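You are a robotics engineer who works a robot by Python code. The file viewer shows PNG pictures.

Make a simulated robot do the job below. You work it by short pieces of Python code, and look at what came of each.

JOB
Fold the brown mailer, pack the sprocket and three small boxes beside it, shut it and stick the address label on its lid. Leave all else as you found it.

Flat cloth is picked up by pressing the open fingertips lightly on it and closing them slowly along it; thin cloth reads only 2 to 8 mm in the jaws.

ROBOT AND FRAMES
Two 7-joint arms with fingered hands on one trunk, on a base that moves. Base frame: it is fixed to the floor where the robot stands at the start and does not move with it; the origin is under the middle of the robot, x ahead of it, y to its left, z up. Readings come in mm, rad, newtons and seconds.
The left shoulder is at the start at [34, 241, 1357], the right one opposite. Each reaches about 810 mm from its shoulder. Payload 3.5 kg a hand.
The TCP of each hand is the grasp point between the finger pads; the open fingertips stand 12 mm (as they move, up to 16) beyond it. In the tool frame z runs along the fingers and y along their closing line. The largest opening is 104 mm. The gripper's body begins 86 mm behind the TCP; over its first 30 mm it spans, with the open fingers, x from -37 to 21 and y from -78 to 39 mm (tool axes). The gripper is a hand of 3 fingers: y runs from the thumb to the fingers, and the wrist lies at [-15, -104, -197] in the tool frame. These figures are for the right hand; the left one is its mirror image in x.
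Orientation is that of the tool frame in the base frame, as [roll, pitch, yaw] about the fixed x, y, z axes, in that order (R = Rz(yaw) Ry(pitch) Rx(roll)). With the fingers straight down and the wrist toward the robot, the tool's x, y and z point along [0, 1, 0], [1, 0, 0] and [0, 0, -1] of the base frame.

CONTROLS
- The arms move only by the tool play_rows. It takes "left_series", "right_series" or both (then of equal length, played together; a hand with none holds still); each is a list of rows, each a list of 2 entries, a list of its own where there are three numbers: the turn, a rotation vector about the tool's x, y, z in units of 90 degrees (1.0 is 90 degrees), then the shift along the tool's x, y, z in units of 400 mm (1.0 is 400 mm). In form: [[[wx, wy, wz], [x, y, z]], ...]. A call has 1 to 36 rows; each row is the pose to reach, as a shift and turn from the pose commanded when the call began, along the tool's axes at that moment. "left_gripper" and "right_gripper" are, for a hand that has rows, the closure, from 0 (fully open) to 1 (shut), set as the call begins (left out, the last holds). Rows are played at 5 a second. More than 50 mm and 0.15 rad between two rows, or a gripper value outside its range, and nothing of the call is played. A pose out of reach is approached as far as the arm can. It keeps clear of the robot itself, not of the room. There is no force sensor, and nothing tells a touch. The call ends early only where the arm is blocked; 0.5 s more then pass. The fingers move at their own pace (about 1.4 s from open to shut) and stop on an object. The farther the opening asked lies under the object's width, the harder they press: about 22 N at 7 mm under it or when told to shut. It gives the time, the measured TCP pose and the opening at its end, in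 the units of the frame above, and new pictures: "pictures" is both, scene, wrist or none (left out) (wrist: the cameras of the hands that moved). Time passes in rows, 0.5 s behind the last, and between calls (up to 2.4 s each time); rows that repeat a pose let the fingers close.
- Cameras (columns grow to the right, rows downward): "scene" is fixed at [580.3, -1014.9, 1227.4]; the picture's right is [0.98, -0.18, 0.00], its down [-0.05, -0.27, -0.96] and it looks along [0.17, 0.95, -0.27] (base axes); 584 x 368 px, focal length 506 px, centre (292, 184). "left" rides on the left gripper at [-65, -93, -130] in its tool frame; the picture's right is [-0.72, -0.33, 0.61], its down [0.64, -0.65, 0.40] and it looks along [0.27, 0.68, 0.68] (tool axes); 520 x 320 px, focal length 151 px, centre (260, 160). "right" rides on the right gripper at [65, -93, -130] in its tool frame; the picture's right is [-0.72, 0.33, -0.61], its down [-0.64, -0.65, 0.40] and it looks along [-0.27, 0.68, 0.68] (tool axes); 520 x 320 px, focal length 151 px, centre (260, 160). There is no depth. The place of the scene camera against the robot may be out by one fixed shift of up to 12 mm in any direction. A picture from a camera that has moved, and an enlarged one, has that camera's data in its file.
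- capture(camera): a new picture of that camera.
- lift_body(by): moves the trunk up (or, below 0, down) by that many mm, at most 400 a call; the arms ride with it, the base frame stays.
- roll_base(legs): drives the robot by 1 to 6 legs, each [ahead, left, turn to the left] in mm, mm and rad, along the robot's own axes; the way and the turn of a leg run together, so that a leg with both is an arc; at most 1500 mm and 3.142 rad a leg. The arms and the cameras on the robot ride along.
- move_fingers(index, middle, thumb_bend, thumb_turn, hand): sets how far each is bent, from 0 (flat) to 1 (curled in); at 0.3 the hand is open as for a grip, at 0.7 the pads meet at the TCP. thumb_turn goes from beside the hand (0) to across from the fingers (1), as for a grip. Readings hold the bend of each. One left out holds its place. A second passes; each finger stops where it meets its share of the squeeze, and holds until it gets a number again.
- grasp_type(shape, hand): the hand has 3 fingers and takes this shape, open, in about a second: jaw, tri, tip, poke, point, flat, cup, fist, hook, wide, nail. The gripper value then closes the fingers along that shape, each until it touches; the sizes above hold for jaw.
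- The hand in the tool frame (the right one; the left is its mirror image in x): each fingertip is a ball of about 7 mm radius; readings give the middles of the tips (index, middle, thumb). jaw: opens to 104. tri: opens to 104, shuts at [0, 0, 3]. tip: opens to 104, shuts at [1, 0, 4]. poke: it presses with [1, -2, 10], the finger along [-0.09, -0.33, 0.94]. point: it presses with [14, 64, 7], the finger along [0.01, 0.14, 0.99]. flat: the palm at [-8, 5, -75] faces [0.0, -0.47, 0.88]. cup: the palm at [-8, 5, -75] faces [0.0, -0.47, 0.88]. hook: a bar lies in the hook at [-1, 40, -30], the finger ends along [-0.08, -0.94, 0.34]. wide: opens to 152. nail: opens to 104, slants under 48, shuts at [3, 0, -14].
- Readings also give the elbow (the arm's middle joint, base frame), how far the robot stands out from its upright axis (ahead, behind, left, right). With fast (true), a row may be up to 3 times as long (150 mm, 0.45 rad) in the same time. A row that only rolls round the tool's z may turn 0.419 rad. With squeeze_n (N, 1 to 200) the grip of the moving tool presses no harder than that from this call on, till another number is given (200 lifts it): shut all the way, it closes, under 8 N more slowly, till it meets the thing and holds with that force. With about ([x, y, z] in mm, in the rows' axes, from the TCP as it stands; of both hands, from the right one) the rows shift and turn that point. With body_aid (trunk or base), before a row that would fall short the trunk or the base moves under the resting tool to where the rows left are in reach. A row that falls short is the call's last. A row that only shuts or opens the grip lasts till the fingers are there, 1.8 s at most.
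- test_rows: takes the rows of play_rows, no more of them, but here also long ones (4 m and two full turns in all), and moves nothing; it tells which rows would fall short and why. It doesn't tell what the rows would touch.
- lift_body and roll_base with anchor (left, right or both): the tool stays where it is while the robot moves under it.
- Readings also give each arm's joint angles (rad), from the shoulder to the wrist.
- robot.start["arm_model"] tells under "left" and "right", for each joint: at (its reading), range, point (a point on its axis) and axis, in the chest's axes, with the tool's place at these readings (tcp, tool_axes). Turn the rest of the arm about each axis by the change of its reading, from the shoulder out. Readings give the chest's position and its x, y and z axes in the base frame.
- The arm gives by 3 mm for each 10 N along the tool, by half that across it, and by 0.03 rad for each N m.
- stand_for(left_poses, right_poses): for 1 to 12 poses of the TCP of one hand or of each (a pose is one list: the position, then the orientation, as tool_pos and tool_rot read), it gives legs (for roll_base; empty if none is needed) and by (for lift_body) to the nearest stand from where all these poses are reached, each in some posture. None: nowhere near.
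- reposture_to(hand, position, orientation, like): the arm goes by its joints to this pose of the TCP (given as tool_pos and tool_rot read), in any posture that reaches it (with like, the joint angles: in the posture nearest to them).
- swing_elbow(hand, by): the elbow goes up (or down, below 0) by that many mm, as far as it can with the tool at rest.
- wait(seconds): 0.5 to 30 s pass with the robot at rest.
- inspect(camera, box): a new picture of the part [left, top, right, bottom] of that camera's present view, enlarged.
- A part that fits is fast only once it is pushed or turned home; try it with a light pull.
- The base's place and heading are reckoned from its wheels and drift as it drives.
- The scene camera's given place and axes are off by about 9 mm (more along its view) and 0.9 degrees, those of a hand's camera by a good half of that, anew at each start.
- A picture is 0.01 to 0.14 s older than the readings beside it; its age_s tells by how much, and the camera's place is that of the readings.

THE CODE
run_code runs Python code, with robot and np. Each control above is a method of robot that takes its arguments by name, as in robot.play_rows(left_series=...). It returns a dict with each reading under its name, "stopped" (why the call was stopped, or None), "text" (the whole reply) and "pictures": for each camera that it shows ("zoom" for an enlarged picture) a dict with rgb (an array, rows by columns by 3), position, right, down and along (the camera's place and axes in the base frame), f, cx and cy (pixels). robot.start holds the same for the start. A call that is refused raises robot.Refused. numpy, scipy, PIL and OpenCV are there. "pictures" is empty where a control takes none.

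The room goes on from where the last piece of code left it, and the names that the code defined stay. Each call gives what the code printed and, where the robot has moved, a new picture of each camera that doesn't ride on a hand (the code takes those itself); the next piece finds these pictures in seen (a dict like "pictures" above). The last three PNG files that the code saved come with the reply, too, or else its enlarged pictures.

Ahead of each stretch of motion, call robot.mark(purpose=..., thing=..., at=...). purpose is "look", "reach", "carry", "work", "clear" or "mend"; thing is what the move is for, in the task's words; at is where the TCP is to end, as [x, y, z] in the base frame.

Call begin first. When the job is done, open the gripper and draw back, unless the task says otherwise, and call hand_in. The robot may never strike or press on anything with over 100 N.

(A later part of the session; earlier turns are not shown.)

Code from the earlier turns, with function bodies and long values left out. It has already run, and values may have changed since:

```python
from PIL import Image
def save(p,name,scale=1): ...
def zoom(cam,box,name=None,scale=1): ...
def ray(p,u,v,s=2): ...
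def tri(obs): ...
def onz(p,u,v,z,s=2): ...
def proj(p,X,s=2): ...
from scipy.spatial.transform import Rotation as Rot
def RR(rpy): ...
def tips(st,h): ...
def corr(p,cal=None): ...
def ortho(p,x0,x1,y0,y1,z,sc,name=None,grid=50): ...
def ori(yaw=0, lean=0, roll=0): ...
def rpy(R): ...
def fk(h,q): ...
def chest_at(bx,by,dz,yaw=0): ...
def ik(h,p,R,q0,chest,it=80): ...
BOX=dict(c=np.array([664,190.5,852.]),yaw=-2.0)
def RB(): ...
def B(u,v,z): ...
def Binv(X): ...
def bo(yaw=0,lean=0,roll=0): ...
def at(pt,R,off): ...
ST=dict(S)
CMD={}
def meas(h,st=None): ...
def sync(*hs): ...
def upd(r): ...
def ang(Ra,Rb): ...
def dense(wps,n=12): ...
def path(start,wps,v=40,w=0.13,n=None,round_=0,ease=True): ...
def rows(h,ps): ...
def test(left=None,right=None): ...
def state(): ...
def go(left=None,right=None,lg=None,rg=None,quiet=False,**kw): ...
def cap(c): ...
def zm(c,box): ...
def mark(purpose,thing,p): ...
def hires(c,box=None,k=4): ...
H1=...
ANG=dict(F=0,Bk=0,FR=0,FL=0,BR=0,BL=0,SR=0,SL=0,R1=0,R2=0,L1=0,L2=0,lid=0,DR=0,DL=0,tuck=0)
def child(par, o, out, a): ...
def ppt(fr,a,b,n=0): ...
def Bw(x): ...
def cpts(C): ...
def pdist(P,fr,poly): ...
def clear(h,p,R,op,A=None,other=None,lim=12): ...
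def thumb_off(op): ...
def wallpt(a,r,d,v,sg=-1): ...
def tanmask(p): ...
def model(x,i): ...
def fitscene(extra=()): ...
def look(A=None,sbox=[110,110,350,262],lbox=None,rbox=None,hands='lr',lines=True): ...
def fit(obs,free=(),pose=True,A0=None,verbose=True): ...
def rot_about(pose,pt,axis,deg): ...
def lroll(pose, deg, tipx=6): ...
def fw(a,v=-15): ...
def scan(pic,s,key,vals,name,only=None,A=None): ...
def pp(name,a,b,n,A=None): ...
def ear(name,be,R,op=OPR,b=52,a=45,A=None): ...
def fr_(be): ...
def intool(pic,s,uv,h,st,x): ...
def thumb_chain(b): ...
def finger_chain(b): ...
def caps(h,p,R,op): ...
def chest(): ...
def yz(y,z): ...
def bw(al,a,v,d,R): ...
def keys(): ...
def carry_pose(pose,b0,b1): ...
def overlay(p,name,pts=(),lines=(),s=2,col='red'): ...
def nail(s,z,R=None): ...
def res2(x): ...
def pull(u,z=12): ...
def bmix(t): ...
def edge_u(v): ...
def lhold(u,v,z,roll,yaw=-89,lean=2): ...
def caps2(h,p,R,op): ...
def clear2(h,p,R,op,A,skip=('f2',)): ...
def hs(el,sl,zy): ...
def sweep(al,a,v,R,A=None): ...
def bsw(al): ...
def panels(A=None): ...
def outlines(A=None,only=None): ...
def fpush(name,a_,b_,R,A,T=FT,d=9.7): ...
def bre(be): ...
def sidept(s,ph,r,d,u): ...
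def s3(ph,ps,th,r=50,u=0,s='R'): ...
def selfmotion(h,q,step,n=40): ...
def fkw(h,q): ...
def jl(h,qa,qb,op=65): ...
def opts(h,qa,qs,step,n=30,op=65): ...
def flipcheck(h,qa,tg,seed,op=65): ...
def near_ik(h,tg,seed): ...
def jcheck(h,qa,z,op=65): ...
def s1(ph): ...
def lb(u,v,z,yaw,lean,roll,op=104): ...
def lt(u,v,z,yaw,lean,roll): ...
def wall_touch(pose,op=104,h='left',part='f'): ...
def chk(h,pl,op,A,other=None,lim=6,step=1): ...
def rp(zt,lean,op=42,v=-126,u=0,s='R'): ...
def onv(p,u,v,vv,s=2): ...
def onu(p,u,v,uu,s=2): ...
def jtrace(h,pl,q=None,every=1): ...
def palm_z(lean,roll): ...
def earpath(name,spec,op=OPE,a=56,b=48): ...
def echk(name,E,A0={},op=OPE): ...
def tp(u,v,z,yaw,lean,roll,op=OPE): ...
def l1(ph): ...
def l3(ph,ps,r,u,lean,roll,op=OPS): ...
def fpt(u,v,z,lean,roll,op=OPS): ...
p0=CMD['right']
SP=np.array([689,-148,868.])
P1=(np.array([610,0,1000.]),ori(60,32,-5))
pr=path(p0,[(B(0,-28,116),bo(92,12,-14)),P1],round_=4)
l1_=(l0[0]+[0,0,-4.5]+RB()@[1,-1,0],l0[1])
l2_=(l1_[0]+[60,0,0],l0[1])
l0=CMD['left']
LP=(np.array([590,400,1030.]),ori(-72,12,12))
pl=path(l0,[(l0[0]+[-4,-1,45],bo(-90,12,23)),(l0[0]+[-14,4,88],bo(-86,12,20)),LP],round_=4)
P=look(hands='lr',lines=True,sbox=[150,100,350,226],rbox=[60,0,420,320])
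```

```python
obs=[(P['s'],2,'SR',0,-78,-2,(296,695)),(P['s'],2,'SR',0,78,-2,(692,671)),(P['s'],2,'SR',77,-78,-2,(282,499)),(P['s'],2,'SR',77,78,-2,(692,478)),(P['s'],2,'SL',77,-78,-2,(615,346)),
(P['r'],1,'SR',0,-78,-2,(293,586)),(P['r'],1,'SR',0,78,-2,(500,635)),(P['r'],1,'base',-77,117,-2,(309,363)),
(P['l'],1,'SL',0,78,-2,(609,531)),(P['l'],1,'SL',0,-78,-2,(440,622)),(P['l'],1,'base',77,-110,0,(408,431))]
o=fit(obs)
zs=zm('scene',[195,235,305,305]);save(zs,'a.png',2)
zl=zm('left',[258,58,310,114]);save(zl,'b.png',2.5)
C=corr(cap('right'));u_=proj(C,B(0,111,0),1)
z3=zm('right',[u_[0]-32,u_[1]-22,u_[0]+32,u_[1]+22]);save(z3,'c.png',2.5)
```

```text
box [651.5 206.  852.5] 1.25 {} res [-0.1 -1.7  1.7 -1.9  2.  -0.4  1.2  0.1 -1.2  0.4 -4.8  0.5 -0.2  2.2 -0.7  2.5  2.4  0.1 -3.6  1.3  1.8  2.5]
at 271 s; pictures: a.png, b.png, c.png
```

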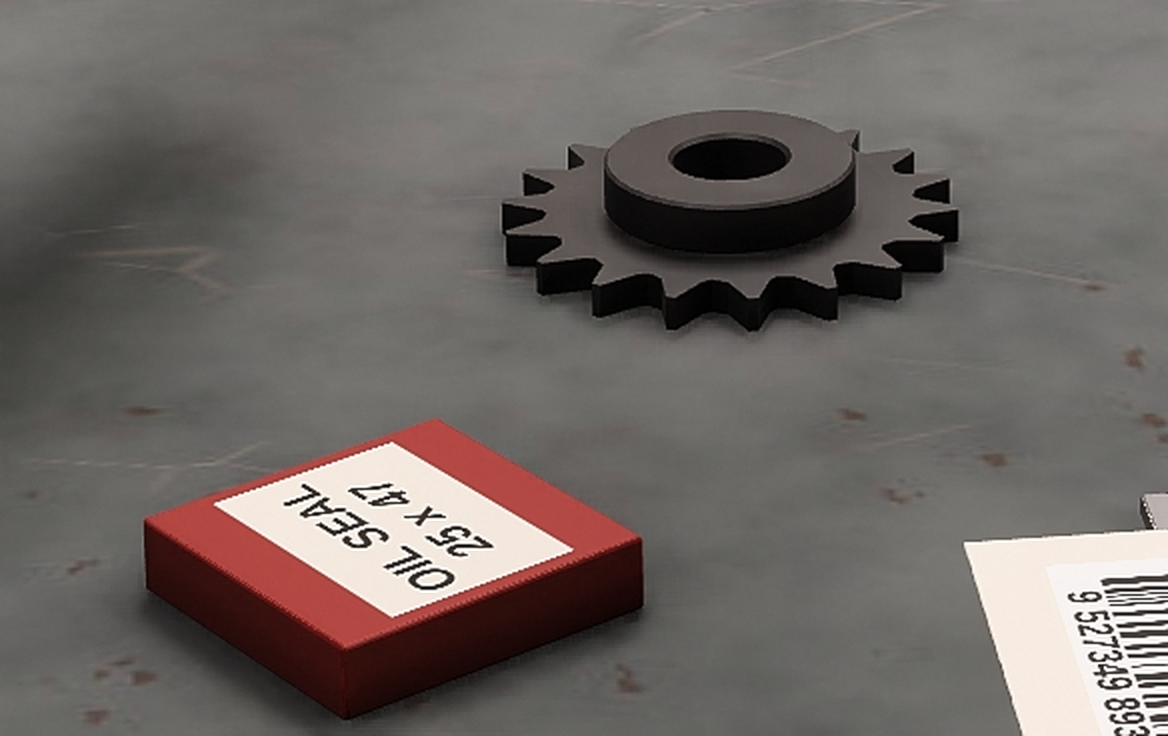

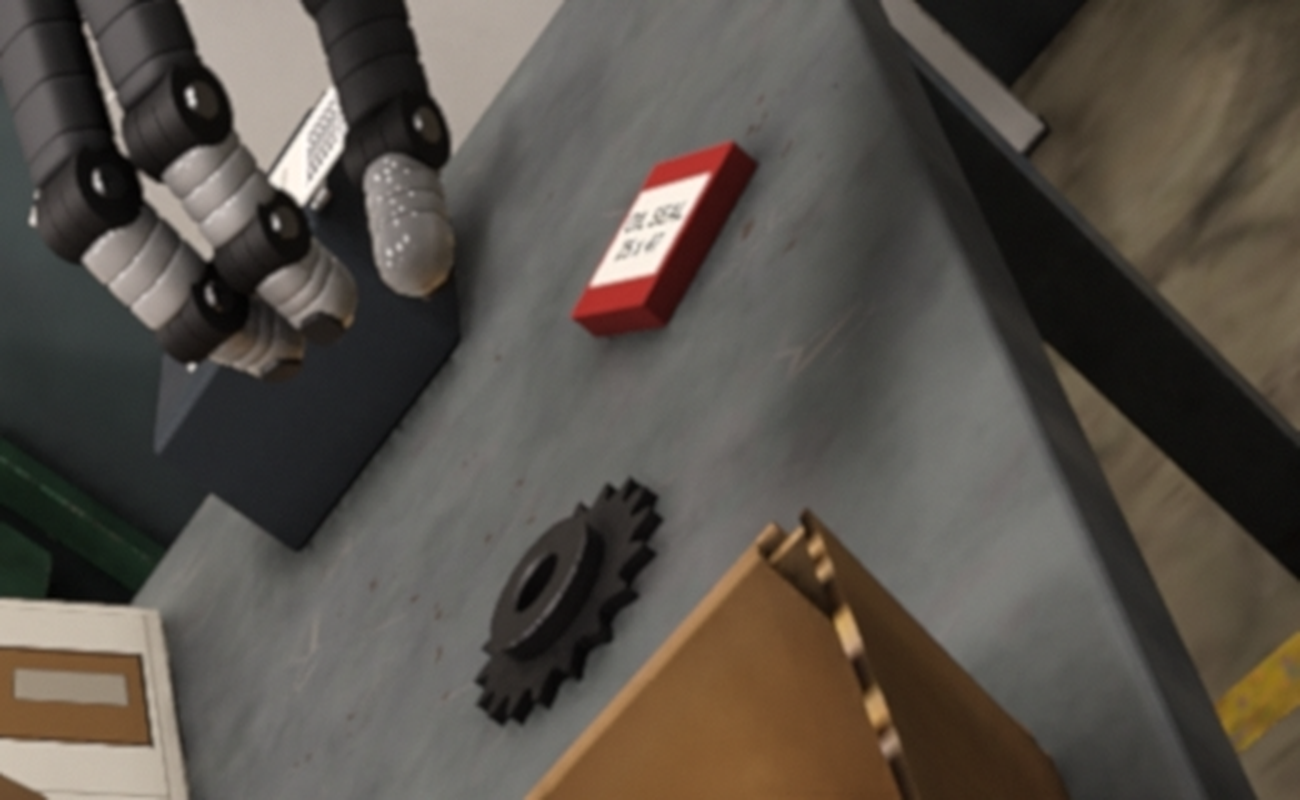

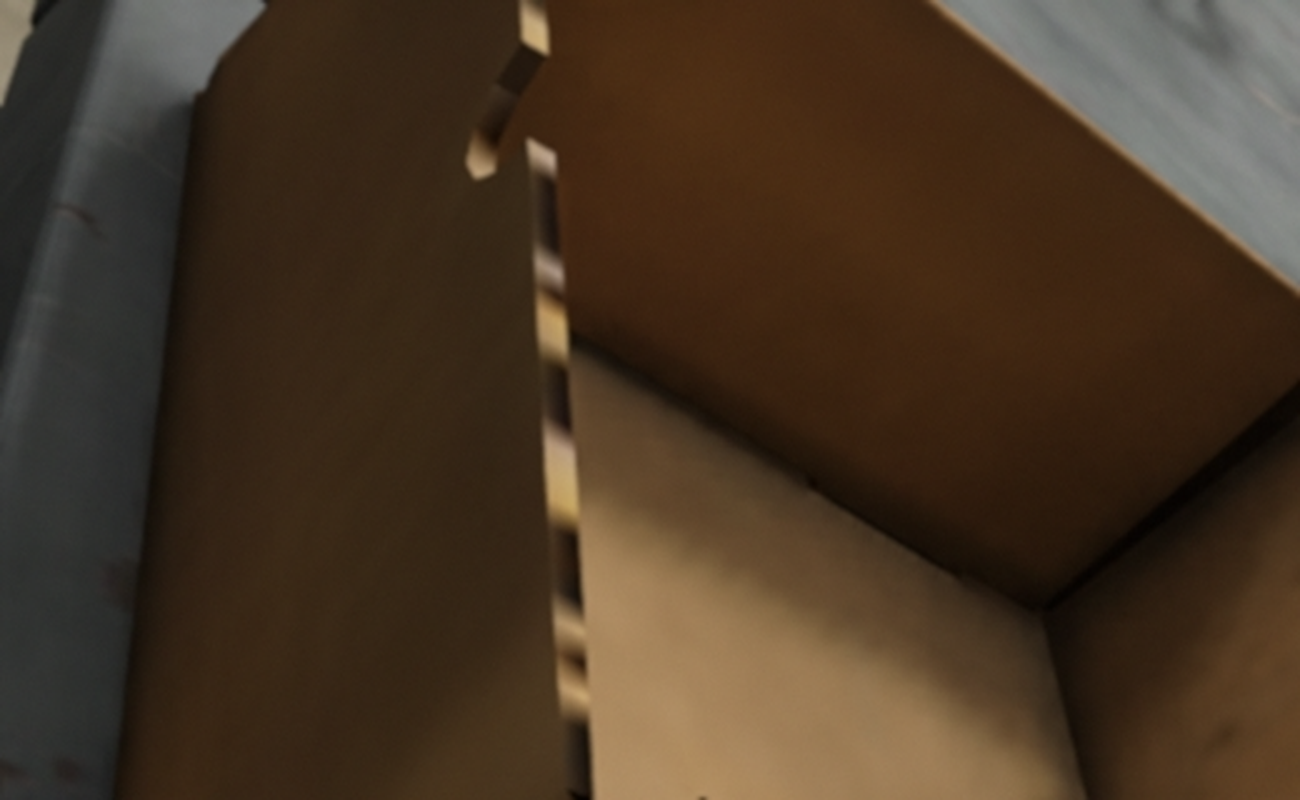

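```python
S_,L_=corr(zs),corr(zl)
def height(p,bot,top,s,zt=849.5):
    X=onz(p,*bot,zt,s);o,d=ray(p,*top,s);t=((X-o)[:2]@d[:2])/(d[:2]@d[:2]);return X,(o+d*t)[2]-zt
print('tooth',height(S_,(753,331),(753,298),2))
print('red',height(S_,(346,720),(346,648),2),height(S_,(644,604),(642,537),2),height(S_,(147,588),(145,520),2))
print('hub',height(S_,(731,252),(731,208),2,855.5))
print('hub centre tri',tri([(S_,731,156,2),(L_,538,580,2.5)]))
for z in(863,864,865):print(z,onz(S_,731,157,z,2).round(1),onz(L_,538,580,z,2.5).round(1),np.linalg.norm(onz(S_,605,160,z,2)-onz(S_,855,157,z,2)).round(1),np.linalg.norm(onz(S_,503,205,855.5,2)-onz(S_,958,210,855.5,2)).round(1))
RC=np.array([onz(S_,*q,861.5,2) for q in[(145,520),(436,419),(642,537),(346,648)]]);print(RC.round(1),RC.mean(0).round(1),np.linalg.norm(RC-np.roll(RC,1,0),axis=1).round(1),np.degrees(np.arctan2(*(RC-np.roll(RC,1,0))[:,1::-1].T)).round(1))
print([tri([(S_,*a,2),(L_,*b,2.5)]) for a,b in[((145,520),(732,141)),((436,419),(645,305)),((642,537),(573,318))]])
```

```text
tooth (array([ 687.4, -187.7,  849.5]), np.float64(6.04015337809858))
red (array([ 611.6, -309.9,  849.5]), np.float64(11.478851780341301)) (array([ 658.1, -281.8,  849.5]), np.float64(11.123255690782116)) (array([ 584.3, -263.8,  849.5]), np.float64(11.319933027531988))
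hub (array([ 686.3, -168.1,  855.5]), np.float64(8.164182422283488))
hub centre tri (array([ 689.4, -146.4,  864.2]), [0.2, 0.2])
863 [ 689.5 -144.3  863. ] [ 690.6 -149.5  863. ] 43.9 79.9
864 [ 689.2 -146.7  864. ] [ 689.7 -147.   864. ] 43.8 79.9
865 [ 688.9 -149.   865. ] [ 688.9 -144.5  865. ] 43.7 79.9
[[ 584.5 -265.2  861.5]
 [ 630.4 -237.8  861.5]
 [ 657.7 -283.6  861.5]
 [ 611.9 -310.9  861.5]] [ 621.1 -274.3  861.5] [53.3 53.5 53.3 53.4] [ 120.9   30.8  -59.2 -149.2]
[(array([ 585.7, -264.3,  861.3]), [1.3, 1.3]), (array([ 631.2, -235.1,  860.5]), [0.7, 0.7]), (array([ 658.5, -281.5,  860.7]), [0.6, 0.6])]
at 271 s; pictures: none, as the robot has not moved
```

```python
C=corr(cap('right'));u_=proj(C,[976,-9,860],1);print(u_)
zb=zm('right',[u_[0]-26,u_[1]-16,u_[0]+26,u_[1]+16]);save(zb,'a.png',2.5)
for c in('left','right','scene'):
    C=corr(cap(c));print(c,proj(C,[1120,190,860],1),proj(C,[976,-9,860],1))
ims=[]
for k,p in H1.items():
    for X in([1120,190,860],[976,-9,860]):
        try: q=corr(p);u_=proj(q,X,1);print(k,X,u_.round(),p['rgb'].shape)
        except Exception as e: print(k,e)
```

```text
[293.  255.1]
left [221. 208.] [240.4 158.6]
right [283.3 207.9] [293.  255.1]
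scene [410.  191.3] [384.9 219. ]
left [1120, 190, 860] [686. 104.] (1120, 1280, 3)
left [976, -9, 860] [1182. -170.] (1120, 1280, 3)
right [1120, 190, 860] [812. 306.] (1280, 1440, 3)
right [976, -9, 860] [905. 550.] (1280, 1440, 3)
scene [1120, 190, 860] [1250.  156.] (850, 1350, 3)
scene [976, -9, 860] [1125.  295.] (850, 1350, 3)
at 271 s; pictures: a.png
```

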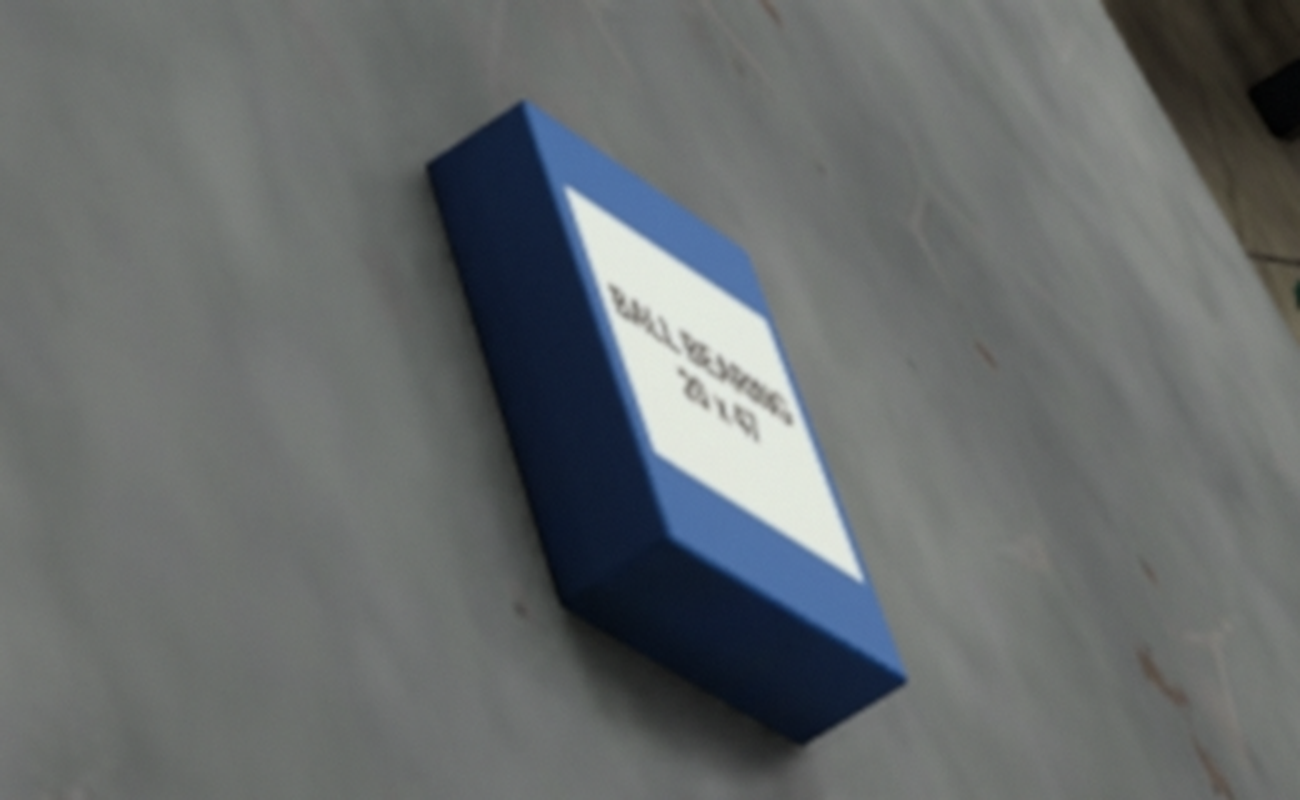

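```python
Bc=corr(zb)
print(height(Bc,(427,166),(525,100),2.5),height(Bc,(563,605),(668,535),2.5),height(Bc,(801,745),(907,681),2.5))
def quad(p,uvs,z,s):
    Q=np.array([onz(p,*q,z,s) for q in uvs]);E=Q-np.roll(Q,1,0);print(Q[:,:2].round(1).tolist(),'c',Q.mean(0).round(1),'len',np.linalg.norm(E,axis=1).round(1),'dir',np.degrees(np.arctan2(E[:,1],E[:,0])).round(1));return Q
quad(Bc,[(525,100),(748,250),(907,681),(668,535)],866,2.5)
def crop(p,X,w=70,k=8):
    q=corr(p);u_=proj(q,X,1).round().astype(int);im=Image.fromarray(np.asarray(p['rgb']).astype(np.uint8)).crop((u_[0]-w,u_[1]-w*2//3,u_[0]+w,u_[1]+w*2//3)).resize((2*w*k,(w*2//3)*2*k),Image.LANCZOS);print(u_[0]-w,u_[1]-w*2//3,k,q['position']);return im
crop(H1['right'],[1120,190,860]).save('a.png');crop(H1['left'],[1120,190,860]).save('b.png')
```

```text
(array([961.4,  23.3, 849.5]), np.float64(15.438975507656096)) (array([945.3, -24.9, 849.5]), np.float64(14.995878131194786)) (array([992.4, -42. , 849.5]), np.float64(15.419084808252364))
[[958.7, 22.8], [1006.9, 5.9], [989.5, -42.3], [941.5, -25.1]] c [974.1  -9.7 866. ] len [50.9 51.1 51.3 51. ] dir [  70.2  -19.3 -109.9  160.2]
742 260 8 [ 633.7  -10.  1229.1]
616 58 8 [ 584.   619.3 1264.4]
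at 271 s; pictures: a.png, b.png
```

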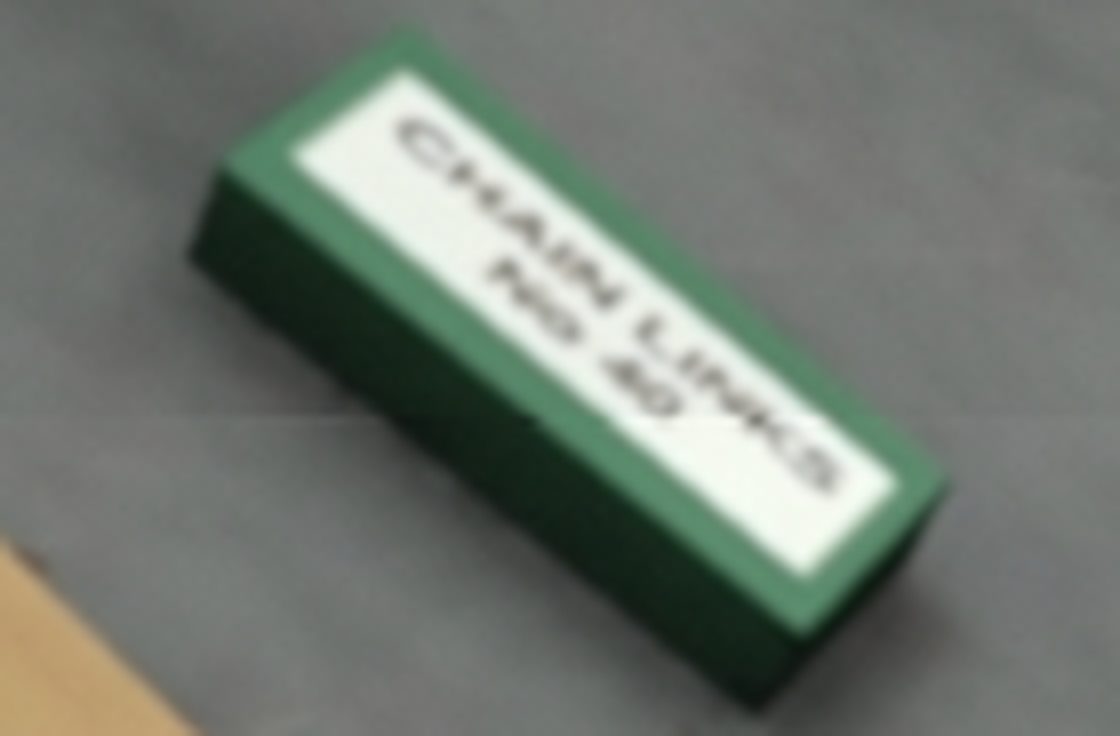

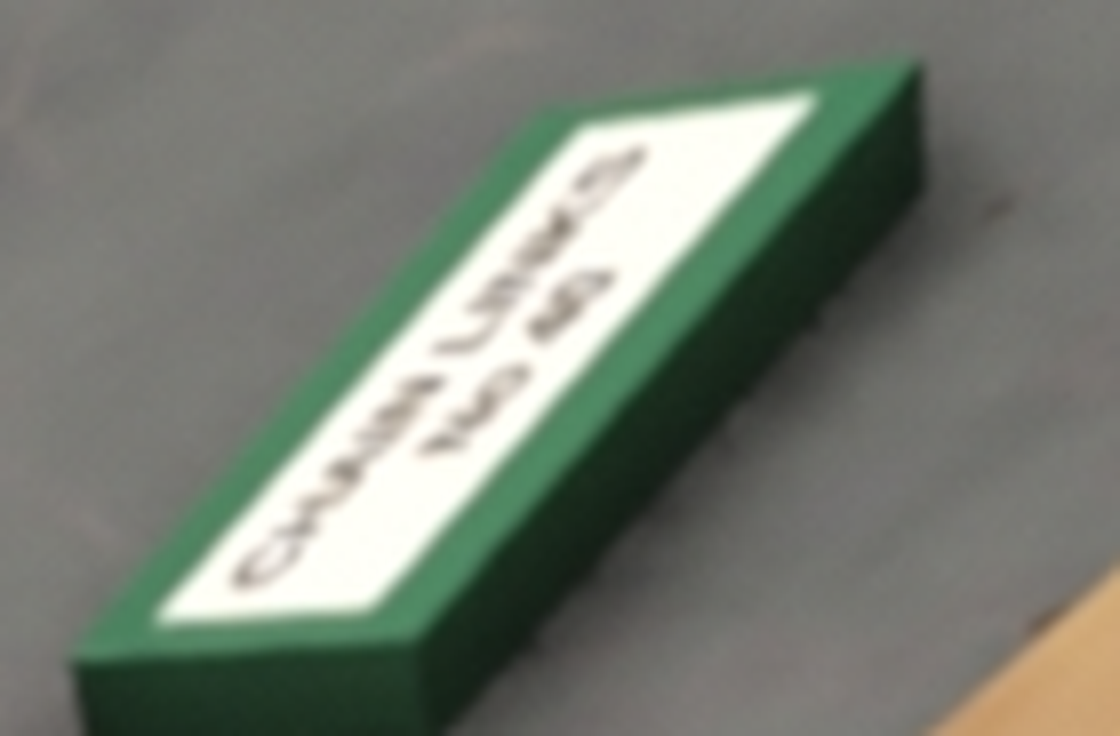

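```python
q=corr(H1['right']);f_=lambda a,b:(742+a/8,260+b/8)
print(height(q,f_(188,258),f_(222,163),1),height(q,f_(757,712),f_(805,640),1))
quad(q,[f_(222,163),f_(407,25),f_(950,482),f_(805,640)],865,1)
q=corr(H1['left']);f_=lambda a,b:(616+a/8,58+b/8)
quad(q,[f_(420,640),f_(72,660),f_(540,112),f_(920,58)],865,1)
def wallclear(u,v,yaw,op,roll=0,z=13,h='right'):
    c=clear(h,B(u,v,z),bo(yaw,0,roll),op,{},lim=30);c.pop('base',0);c.pop('table',0)
    return min([(x[1],k,x[0]) for k,x in c.items()] or [(30,)])
for nm,a in[('spr',(32,-48,70,52)),('spr',(32,-48,80,52,-6)),('spr',(28,-52,65,52)),('spr',(20,-58,50,52)),('red',(44,44,90,62,-12)),('red',(-30,44,90,62)),('red',(-20,46,90,62,-3)),('blue',(44,44,90,60,-12)),('green',(-20,46,90,42)),('green',(36,46,90,42,-8)),('blue',(-35,-42,90,60)),('greenL',(54,-36,90,76,-18))]: print(nm,a,wallclear(*a))
```

```text
(array([1101.7,  221.8,  849.5]), np.float64(12.552344047679753)) (array([1113.6,  153.8,  849.5]), np.float64(11.78690497308753))
[[1097.9, 220.1], [1138.4, 227.1], [1149.6, 158.9], [1109.1, 151.2]] c [1123.8  189.3  865. ] len [69.8 41.1 69.1 41.2] dir [  99.2    9.9  -80.7 -169.2]
[[1096.2, 227.1], [1136.8, 234.0], [1149.8, 165.6], [1109.7, 158.5]] c [1123.1  196.3  865. ] len [69.9 41.2 69.7 40.8] dir [ 101.1    9.7  -79.2 -170. ]
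spr (32, -48, 70, 52) (2, 'R2', 't0')
spr (32, -48, 80, 52, -6) (1, 'R2', 't0')
spr (28, -52, 65, 52) (0, 'R2', 't0')
spr (20, -58, 50, 52) (0, 'R2', 't0')
red (44, 44, 90, 62, -12) (0, 'L2', 'f')
red (-30, 44, 90, 62) (0, 'L2', 'f')
red (-20, 46, 90, 62, -3) (-2, 'L2', 'f')
blue (44, 44, 90, 60, -12) (1, 'L2', 'f')
green (-20, 46, 90, 42) (2, 'L2', 'f')
green (36, 46, 90, 42, -8) (2, 'L2', 'f')
blue (-35, -42, 90, 60) (4, 'R2', 't0')
greenL (54, -36, 90, 76, -18) (5, 'Bk', 'f')
at 271 s; pictures: none, as the robot has not moved
```

```python
SP=np.array([689.4,-146.5,866.5]);Rs=ori(52)
pB=(SP+[-4,0,75],Rs);qa=np.array(ST['right_joint angles'])
qb=near_ik('right',pB,[0.35,1.2,-0.6,2.1,1.2,-1.0,-0.4]);print(qa,qb.round(2))
print([fkw('right',qa+(qb-qa)*t)[0].round().astype(int).tolist() for t in np.linspace(0,1,9)])
PLs=(B(-23,-48,17),bo(68))
pl=path(pB,[(SP,Rs),(SP+[0,0,125],ori(56)),(PLs[0]+[0,0,105],PLs[1]),PLs],round_=0)
print(jtrace('right',pl,qb)[[2,8,-1]].round(2))
def rpy(R): return Rot.from_matrix(R).as_euler('xyz').tolist()
```

```text
[ 0.2  1.6 -0.7  2.3 -0.   0.1  1. ] [ 0.4  1.3 -0.4  1.9  1.6 -1.  -0.6]
[[610, 1, 1000], [659, -31, 996], [695, -67, 989], [718, -103, 978], [727, -132, 965], [725, -152, 952], [715, -161, 941], [701, -158, 937], [685, -146, 941]]
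[[ 0.3  1.2 -0.5  1.7  1.6 -0.9 -0.7]
 [ 0.6  1.1 -0.6  2.1  1.4 -1.2 -0.3]
 [ 0.6  0.6 -1.   2.   0.8 -1.1 -0.1]]
at 271 s; pictures: none, as the robot has not moved
```

```python
mark('reach','sprocket',SP)
r=upd(robot.reposture_to(hand='right',position=pB[0].tolist(),orientation=rpy(pB[1]),like=qb.tolist()));CMD['right']=pB;state();print(ST['right_joint angles'])
C=corr(cap('right'));u_=proj(C,SP,1);u2=proj(C,[621,-274,861],1);print(u_,u2)
zr=zm('right',[u_[0]-48,u_[1]-30,u_[0]+48,u_[1]+30]);overlay(corr(zr),'a.png',[SP+[0,0,-2.7]],[[SP+[22*np.cos(a),22*np.sin(a),-2.7] for a in np.linspace(0,6.284,40)]],s=2.5)
save(cap('right'),'b.png',2)
```

```text
left box [-53.1 193.8 175.3] err [ 4.2 -1.4 -2.2] rot 0.1 open 37.0 tips [[-51.1, 168.2, 174.7], [-35.8, 173.1, 179.2], [-58.0, 217.4, 167.2]]
right box [  26.8 -352.9   88.6] err [ 0.6  0.3 -0.4] rot 0.3 open 23.8 tips [[32.8, -336.3, 84.0], [47.0, -345.8, 84.9], [14.9, -367.9, 85.4]]
[0.347, 1.26, -0.419, 1.861, 1.59, -0.962, -0.611]
[229.8 202.2] [173.9 351.5]
at 273 s; pictures: scene, a.png, b.png
```

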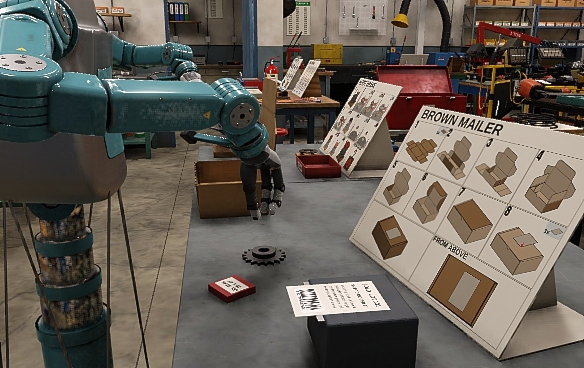

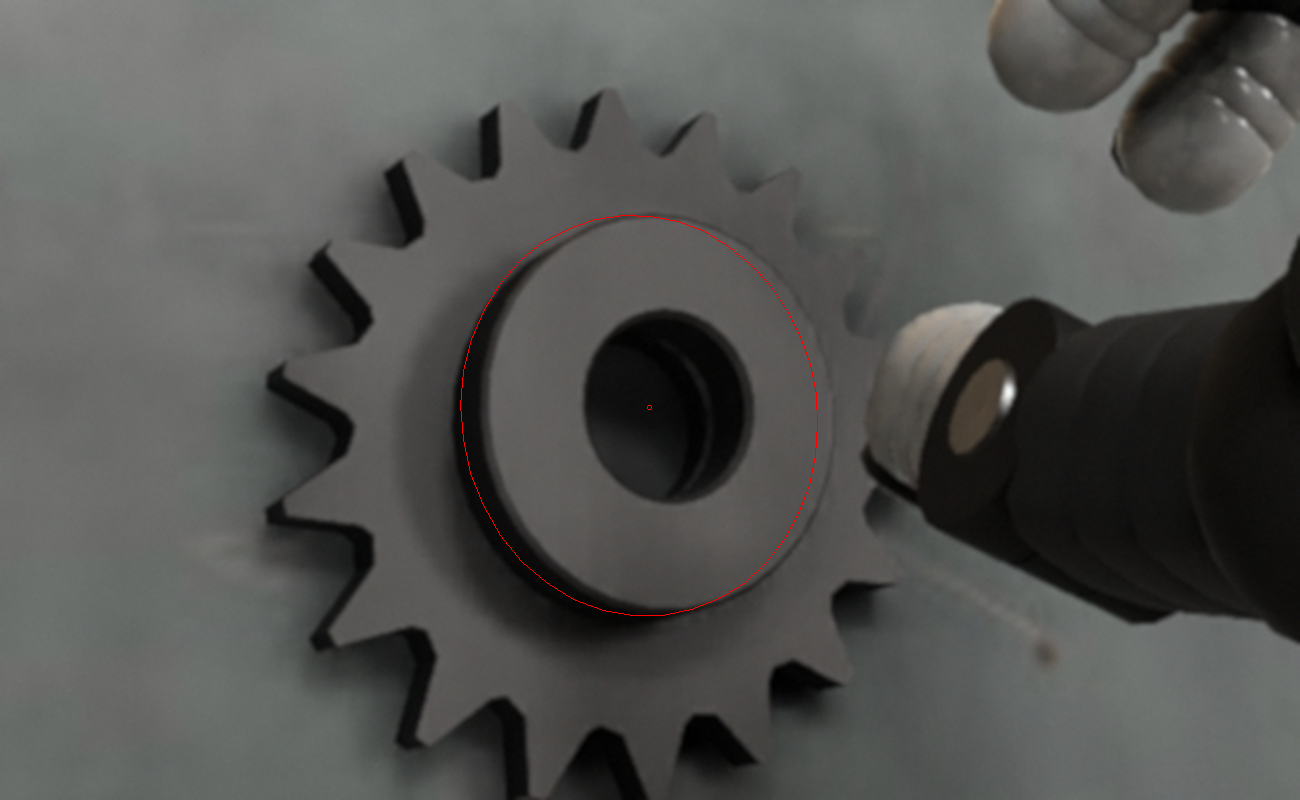

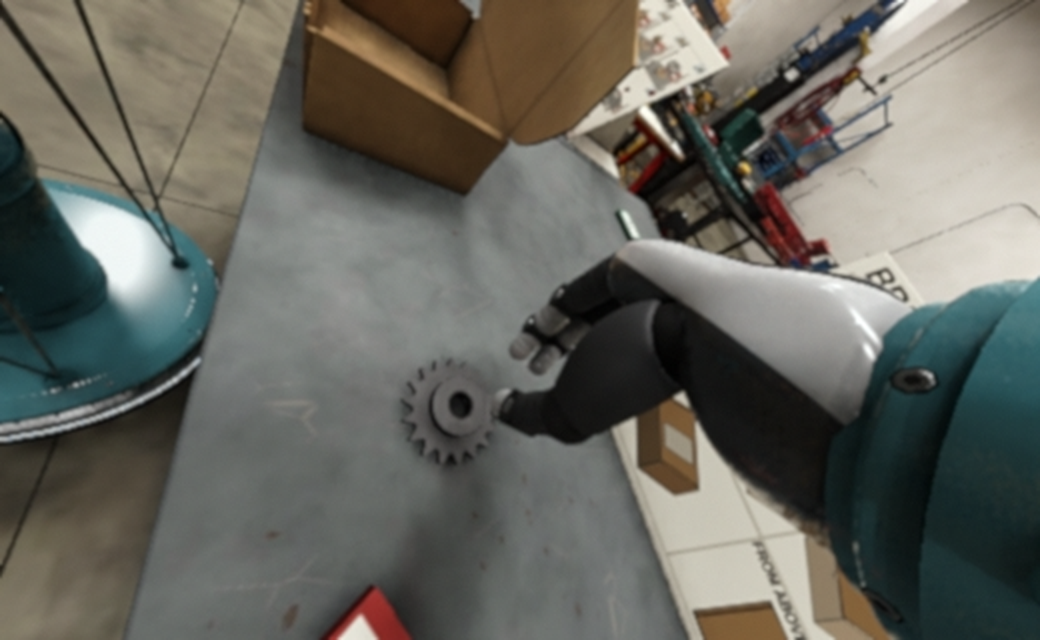

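```python
X=onz(corr(zr),668,406,863.8,2.5);print(X)
c=0.7*X+0.3*SP;c[2]=865.3
G=(c+Rs@[1.2,-0.7,0],Rs)
pl=path(pB,[(G[0]+[0,0,25],Rs),(G[0]+[0,0,5],Rs)],v=26,ease=False)+[G]
mark('reach','sprocket',G[0])
go(right=pl,rg=1-52/104)
go(right=[G],rg=1)
zs=zm('scene',[230,228,300,272]);save(zs,'a.png',2)
zr=zm('right',[200,130,330,230]);save(zr,'b.png',2)
```

```text
[ 691.7 -146.5  863.8]
left box [-53.6 194.  175.7] err [ 3.7 -1.2 -1.8] rot 0.2 open 37.0 tips [[-51.7, 168.4, 175.1], [-36.3, 173.3, 179.6], [-58.5, 217.7, 167.6]]
right box [  29.1 -353.4   14.5] err [-1.3 -0.3  1.7] rot 0.2 open 51.4 tips [[44.3, -325.1, 11.2], [58.4, -334.6, 10.5], [7.9, -379.7, 11.4]]
left box [-53.5 193.9 175.4] err [ 3.8 -1.3 -2.1] rot 0.2 open 37.0 tips [[-51.5, 168.3, 174.8], [-36.2, 173.2, 179.4], [-58.4, 217.5, 167.2]]
right box [  29.1 -353.4   14.8] err [-1.3 -0.3  2. ] rot 0.2 open 42.5 tips [[42.1, -328.7, 11.0], [54.1, -340.5, 10.4], [9.6, -376.3, 11.1]]
at 275 s; pictures: scene, a.png, b.png
```

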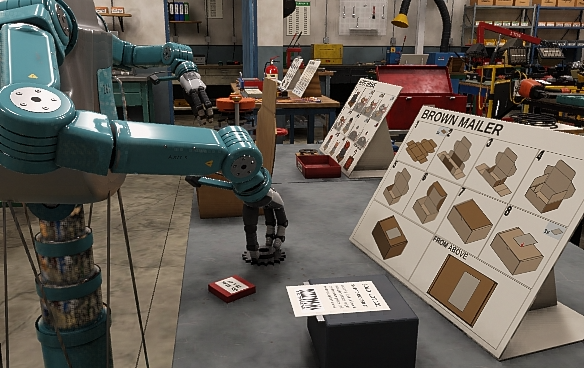

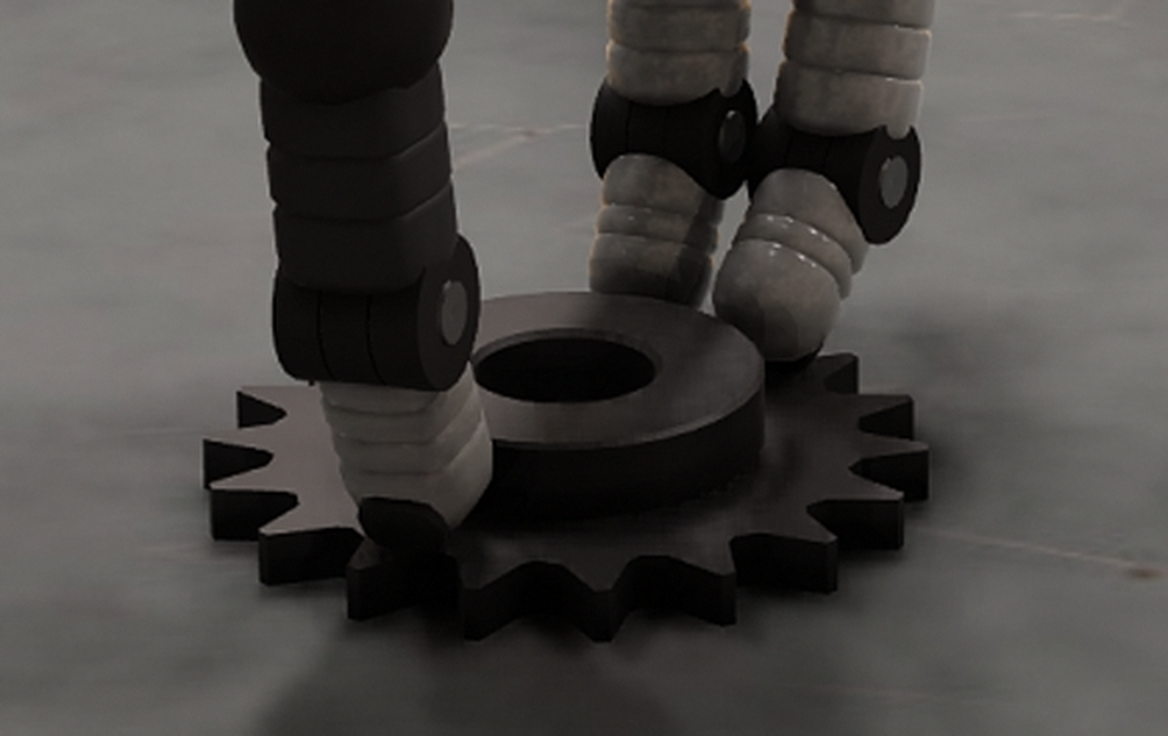

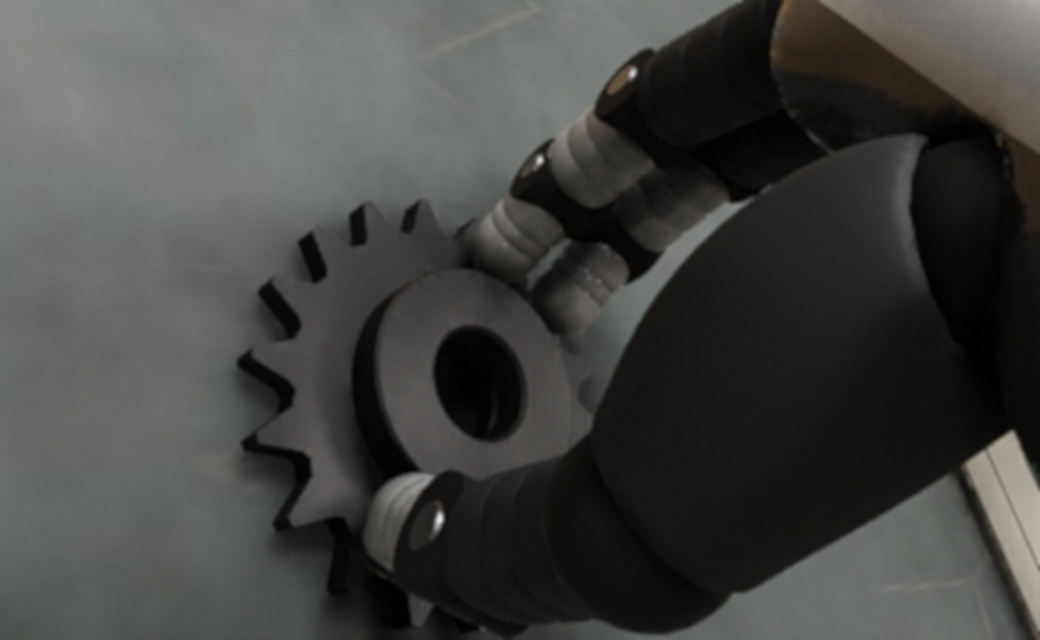

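```python
PLs=(B(-23,-48,0),bo(68));PLs[0][2]=867.3+3-0.3
mark('carry','sprocket',PLs[0])
go(right=[(G[0]+[0,0,d],Rs) for d in(5,12,22)])
zs=zm('scene',[230,222,300,266]);save(zs,'a.png',2)
zr=zm('right',[200,130,330,230]);save(zr,'b.png',2)
```

```text
left box [-53.2 193.8 175.5] err [ 4.1 -1.4 -2. ] rot 0.2 open 37.0 tips [[-51.2, 168.2, 174.9], [-35.9, 173.1, 179.4], [-58.1, 217.4, 167.4]]
right box [  30.5 -353.2   35.5] err [ 0.1 -0.1  0.7] rot 0.1 open 19.2 tips [[31.5, -342.5, 34.6], [47.6, -350.8, 33.6], [26.2, -356.4, 37.4]]
at 276 s; pictures: scene, a.png, b.png
```

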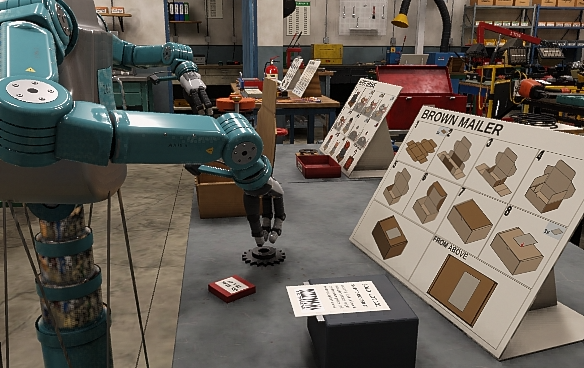

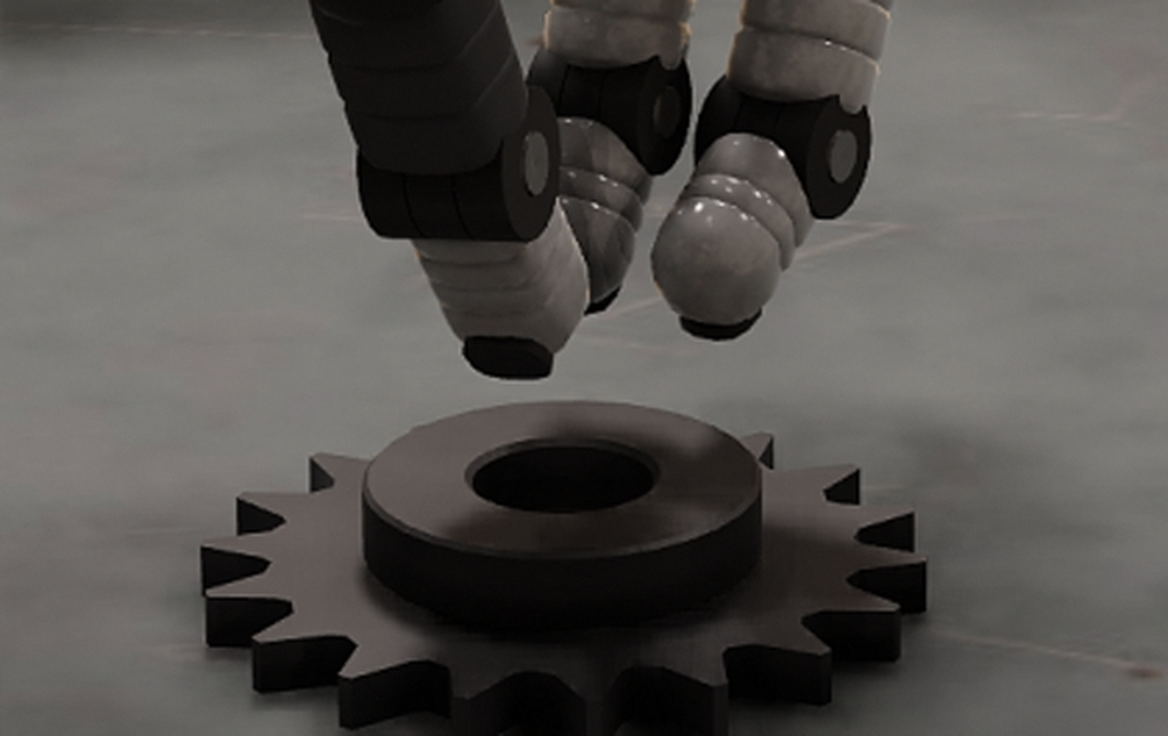

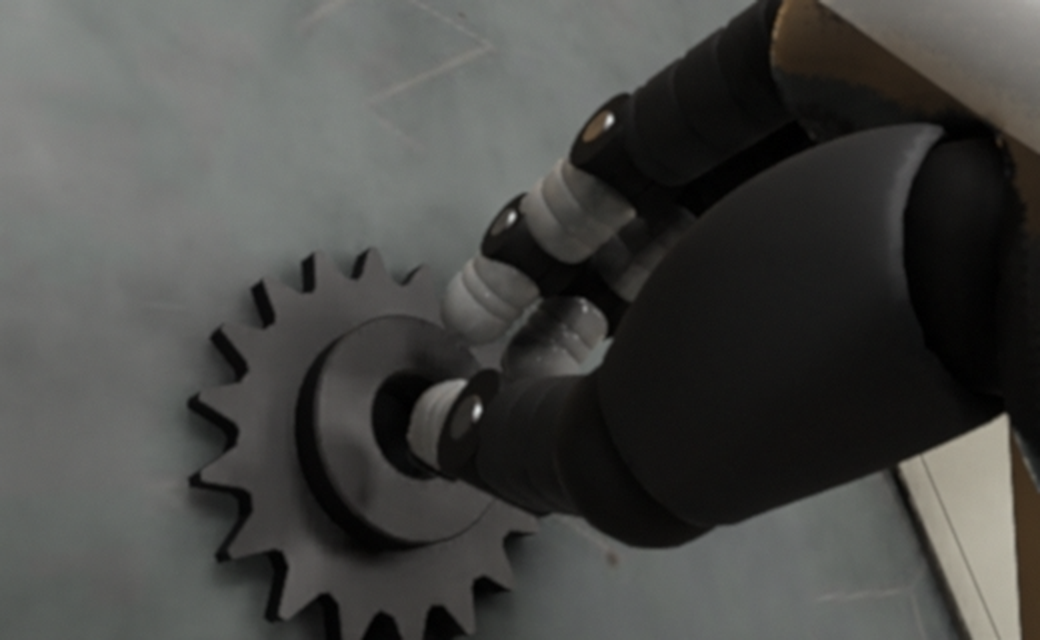

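```python
mark('mend','sprocket: grip anew with the nails',G[0])
upd(robot.grasp_type(shape='nail',hand='right'));print(ST['right_fingertips'],ST['right_opening'])
Hv=(G[0]+[0,0,14],Rs)
go(right=[Hv],rg=1-50/104);print(ST['right_fingertips'],ST['right_bend'])
zs=zm('scene',[230,215,300,259]);save(zs,'a.png',2)
zr=zm('right',[200,130,330,230]);save(zr,'b.png',2)
```

```text
[[0.1, 55.8, 3.1], [-8.5, -3.9, -46.1], [-0.3, -56.2, 2.1]] 95.1
left box [-53.2 193.8 175.5] err [ 4.1 -1.4 -2. ] rot 0.1 open 37.0 tips [[-51.2, 168.2, 174.9], [-35.9, 173.1, 179.4], [-58.1, 217.4, 167.4]]
right box [  30.8 -351.6   26.4] err [ 0.4  1.5 -0.4] rot 0.2 open 65.5 tips [[52.4, -325.1, 31.1], [35.3, -360.6, 74.0], [3.6, -385.6, 24.3]]
[[0.2, 34.2, -4.6], [-9.2, -4.0, -47.6], [-0.6, -43.5, 2.0]] [0.52, 0.93, 0.43, 0.98]
at 278 s; pictures: scene, a.png, b.png
```

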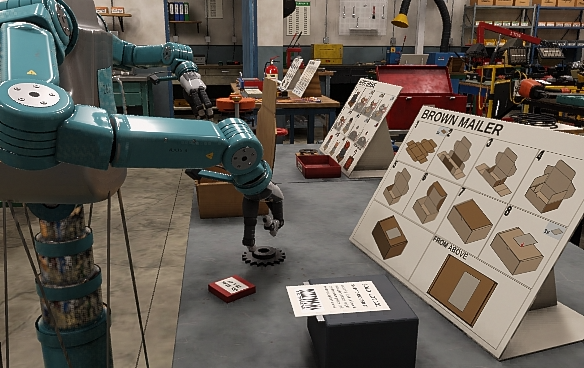

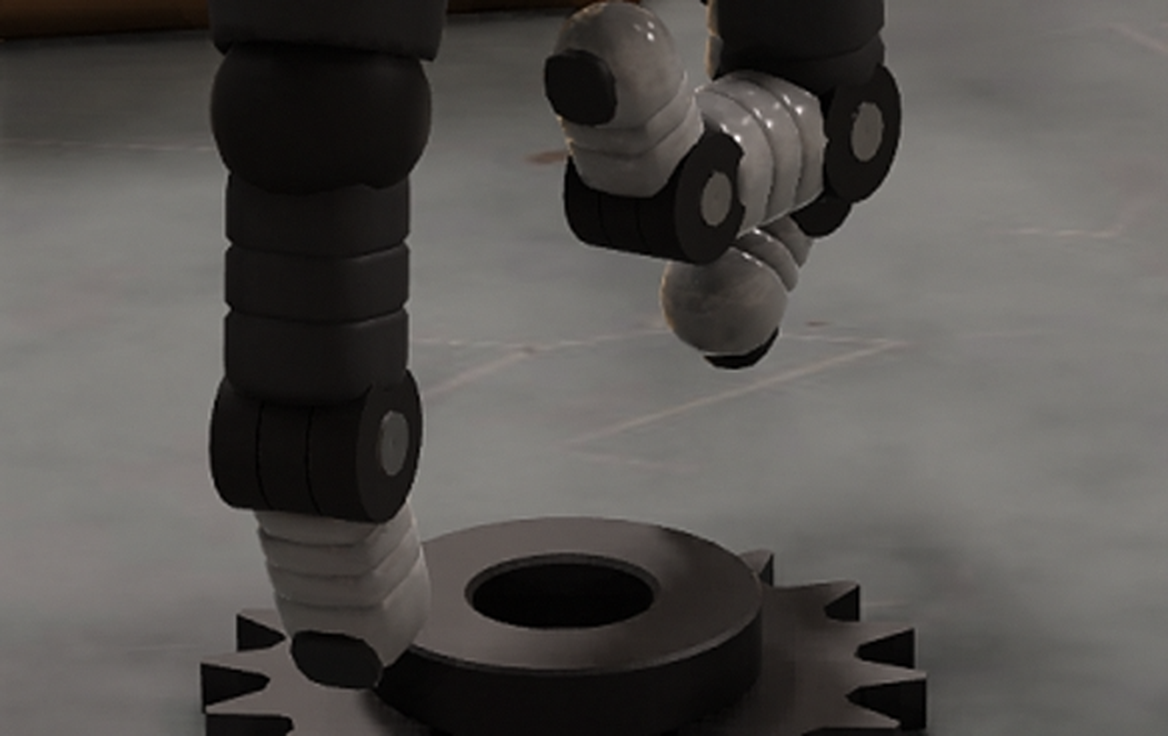

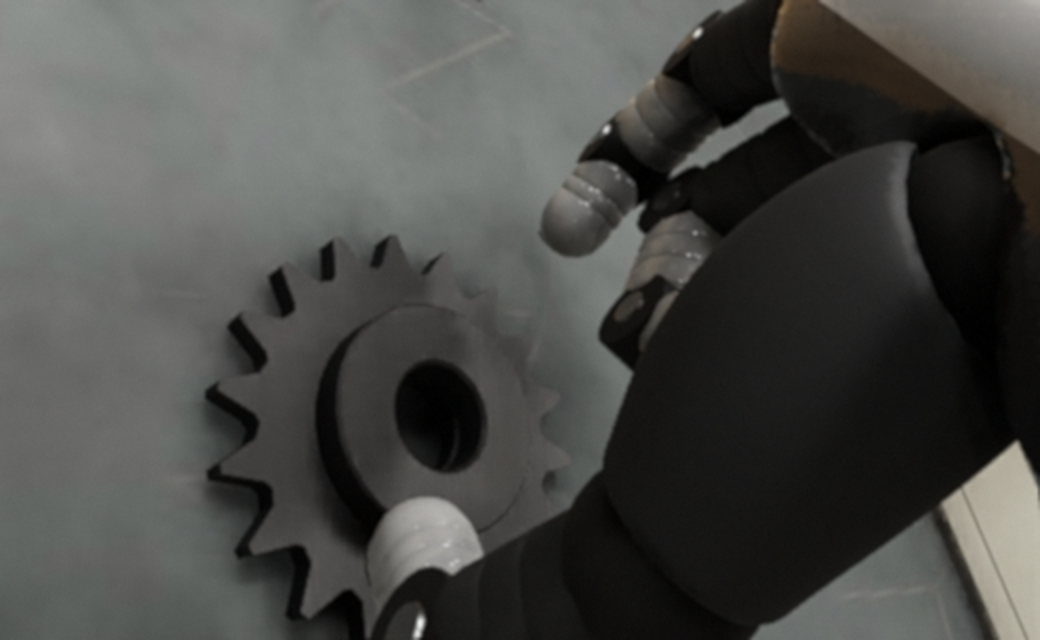

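```python
r=robot.capture(camera='right');print([k for k in r if 'right' in k])
if 'right_fingertips' in r: upd(r)
print(ST['right_fingertips'],ST['right_bend'],ST['right_opening'])
zs=zm('scene',[230,215,300,259]);save(zs,'a.png',2)
zr=zm('right',[200,130,330,230]);save(zr,'b.png',2)
```

```text
[]
[[0.2, 34.2, -4.6], [-9.2, -4.0, -47.6], [-0.6, -43.5, 2.0]] [0.52, 0.93, 0.43, 0.98] 65.5
at 278 s; pictures: a.png, b.png
```

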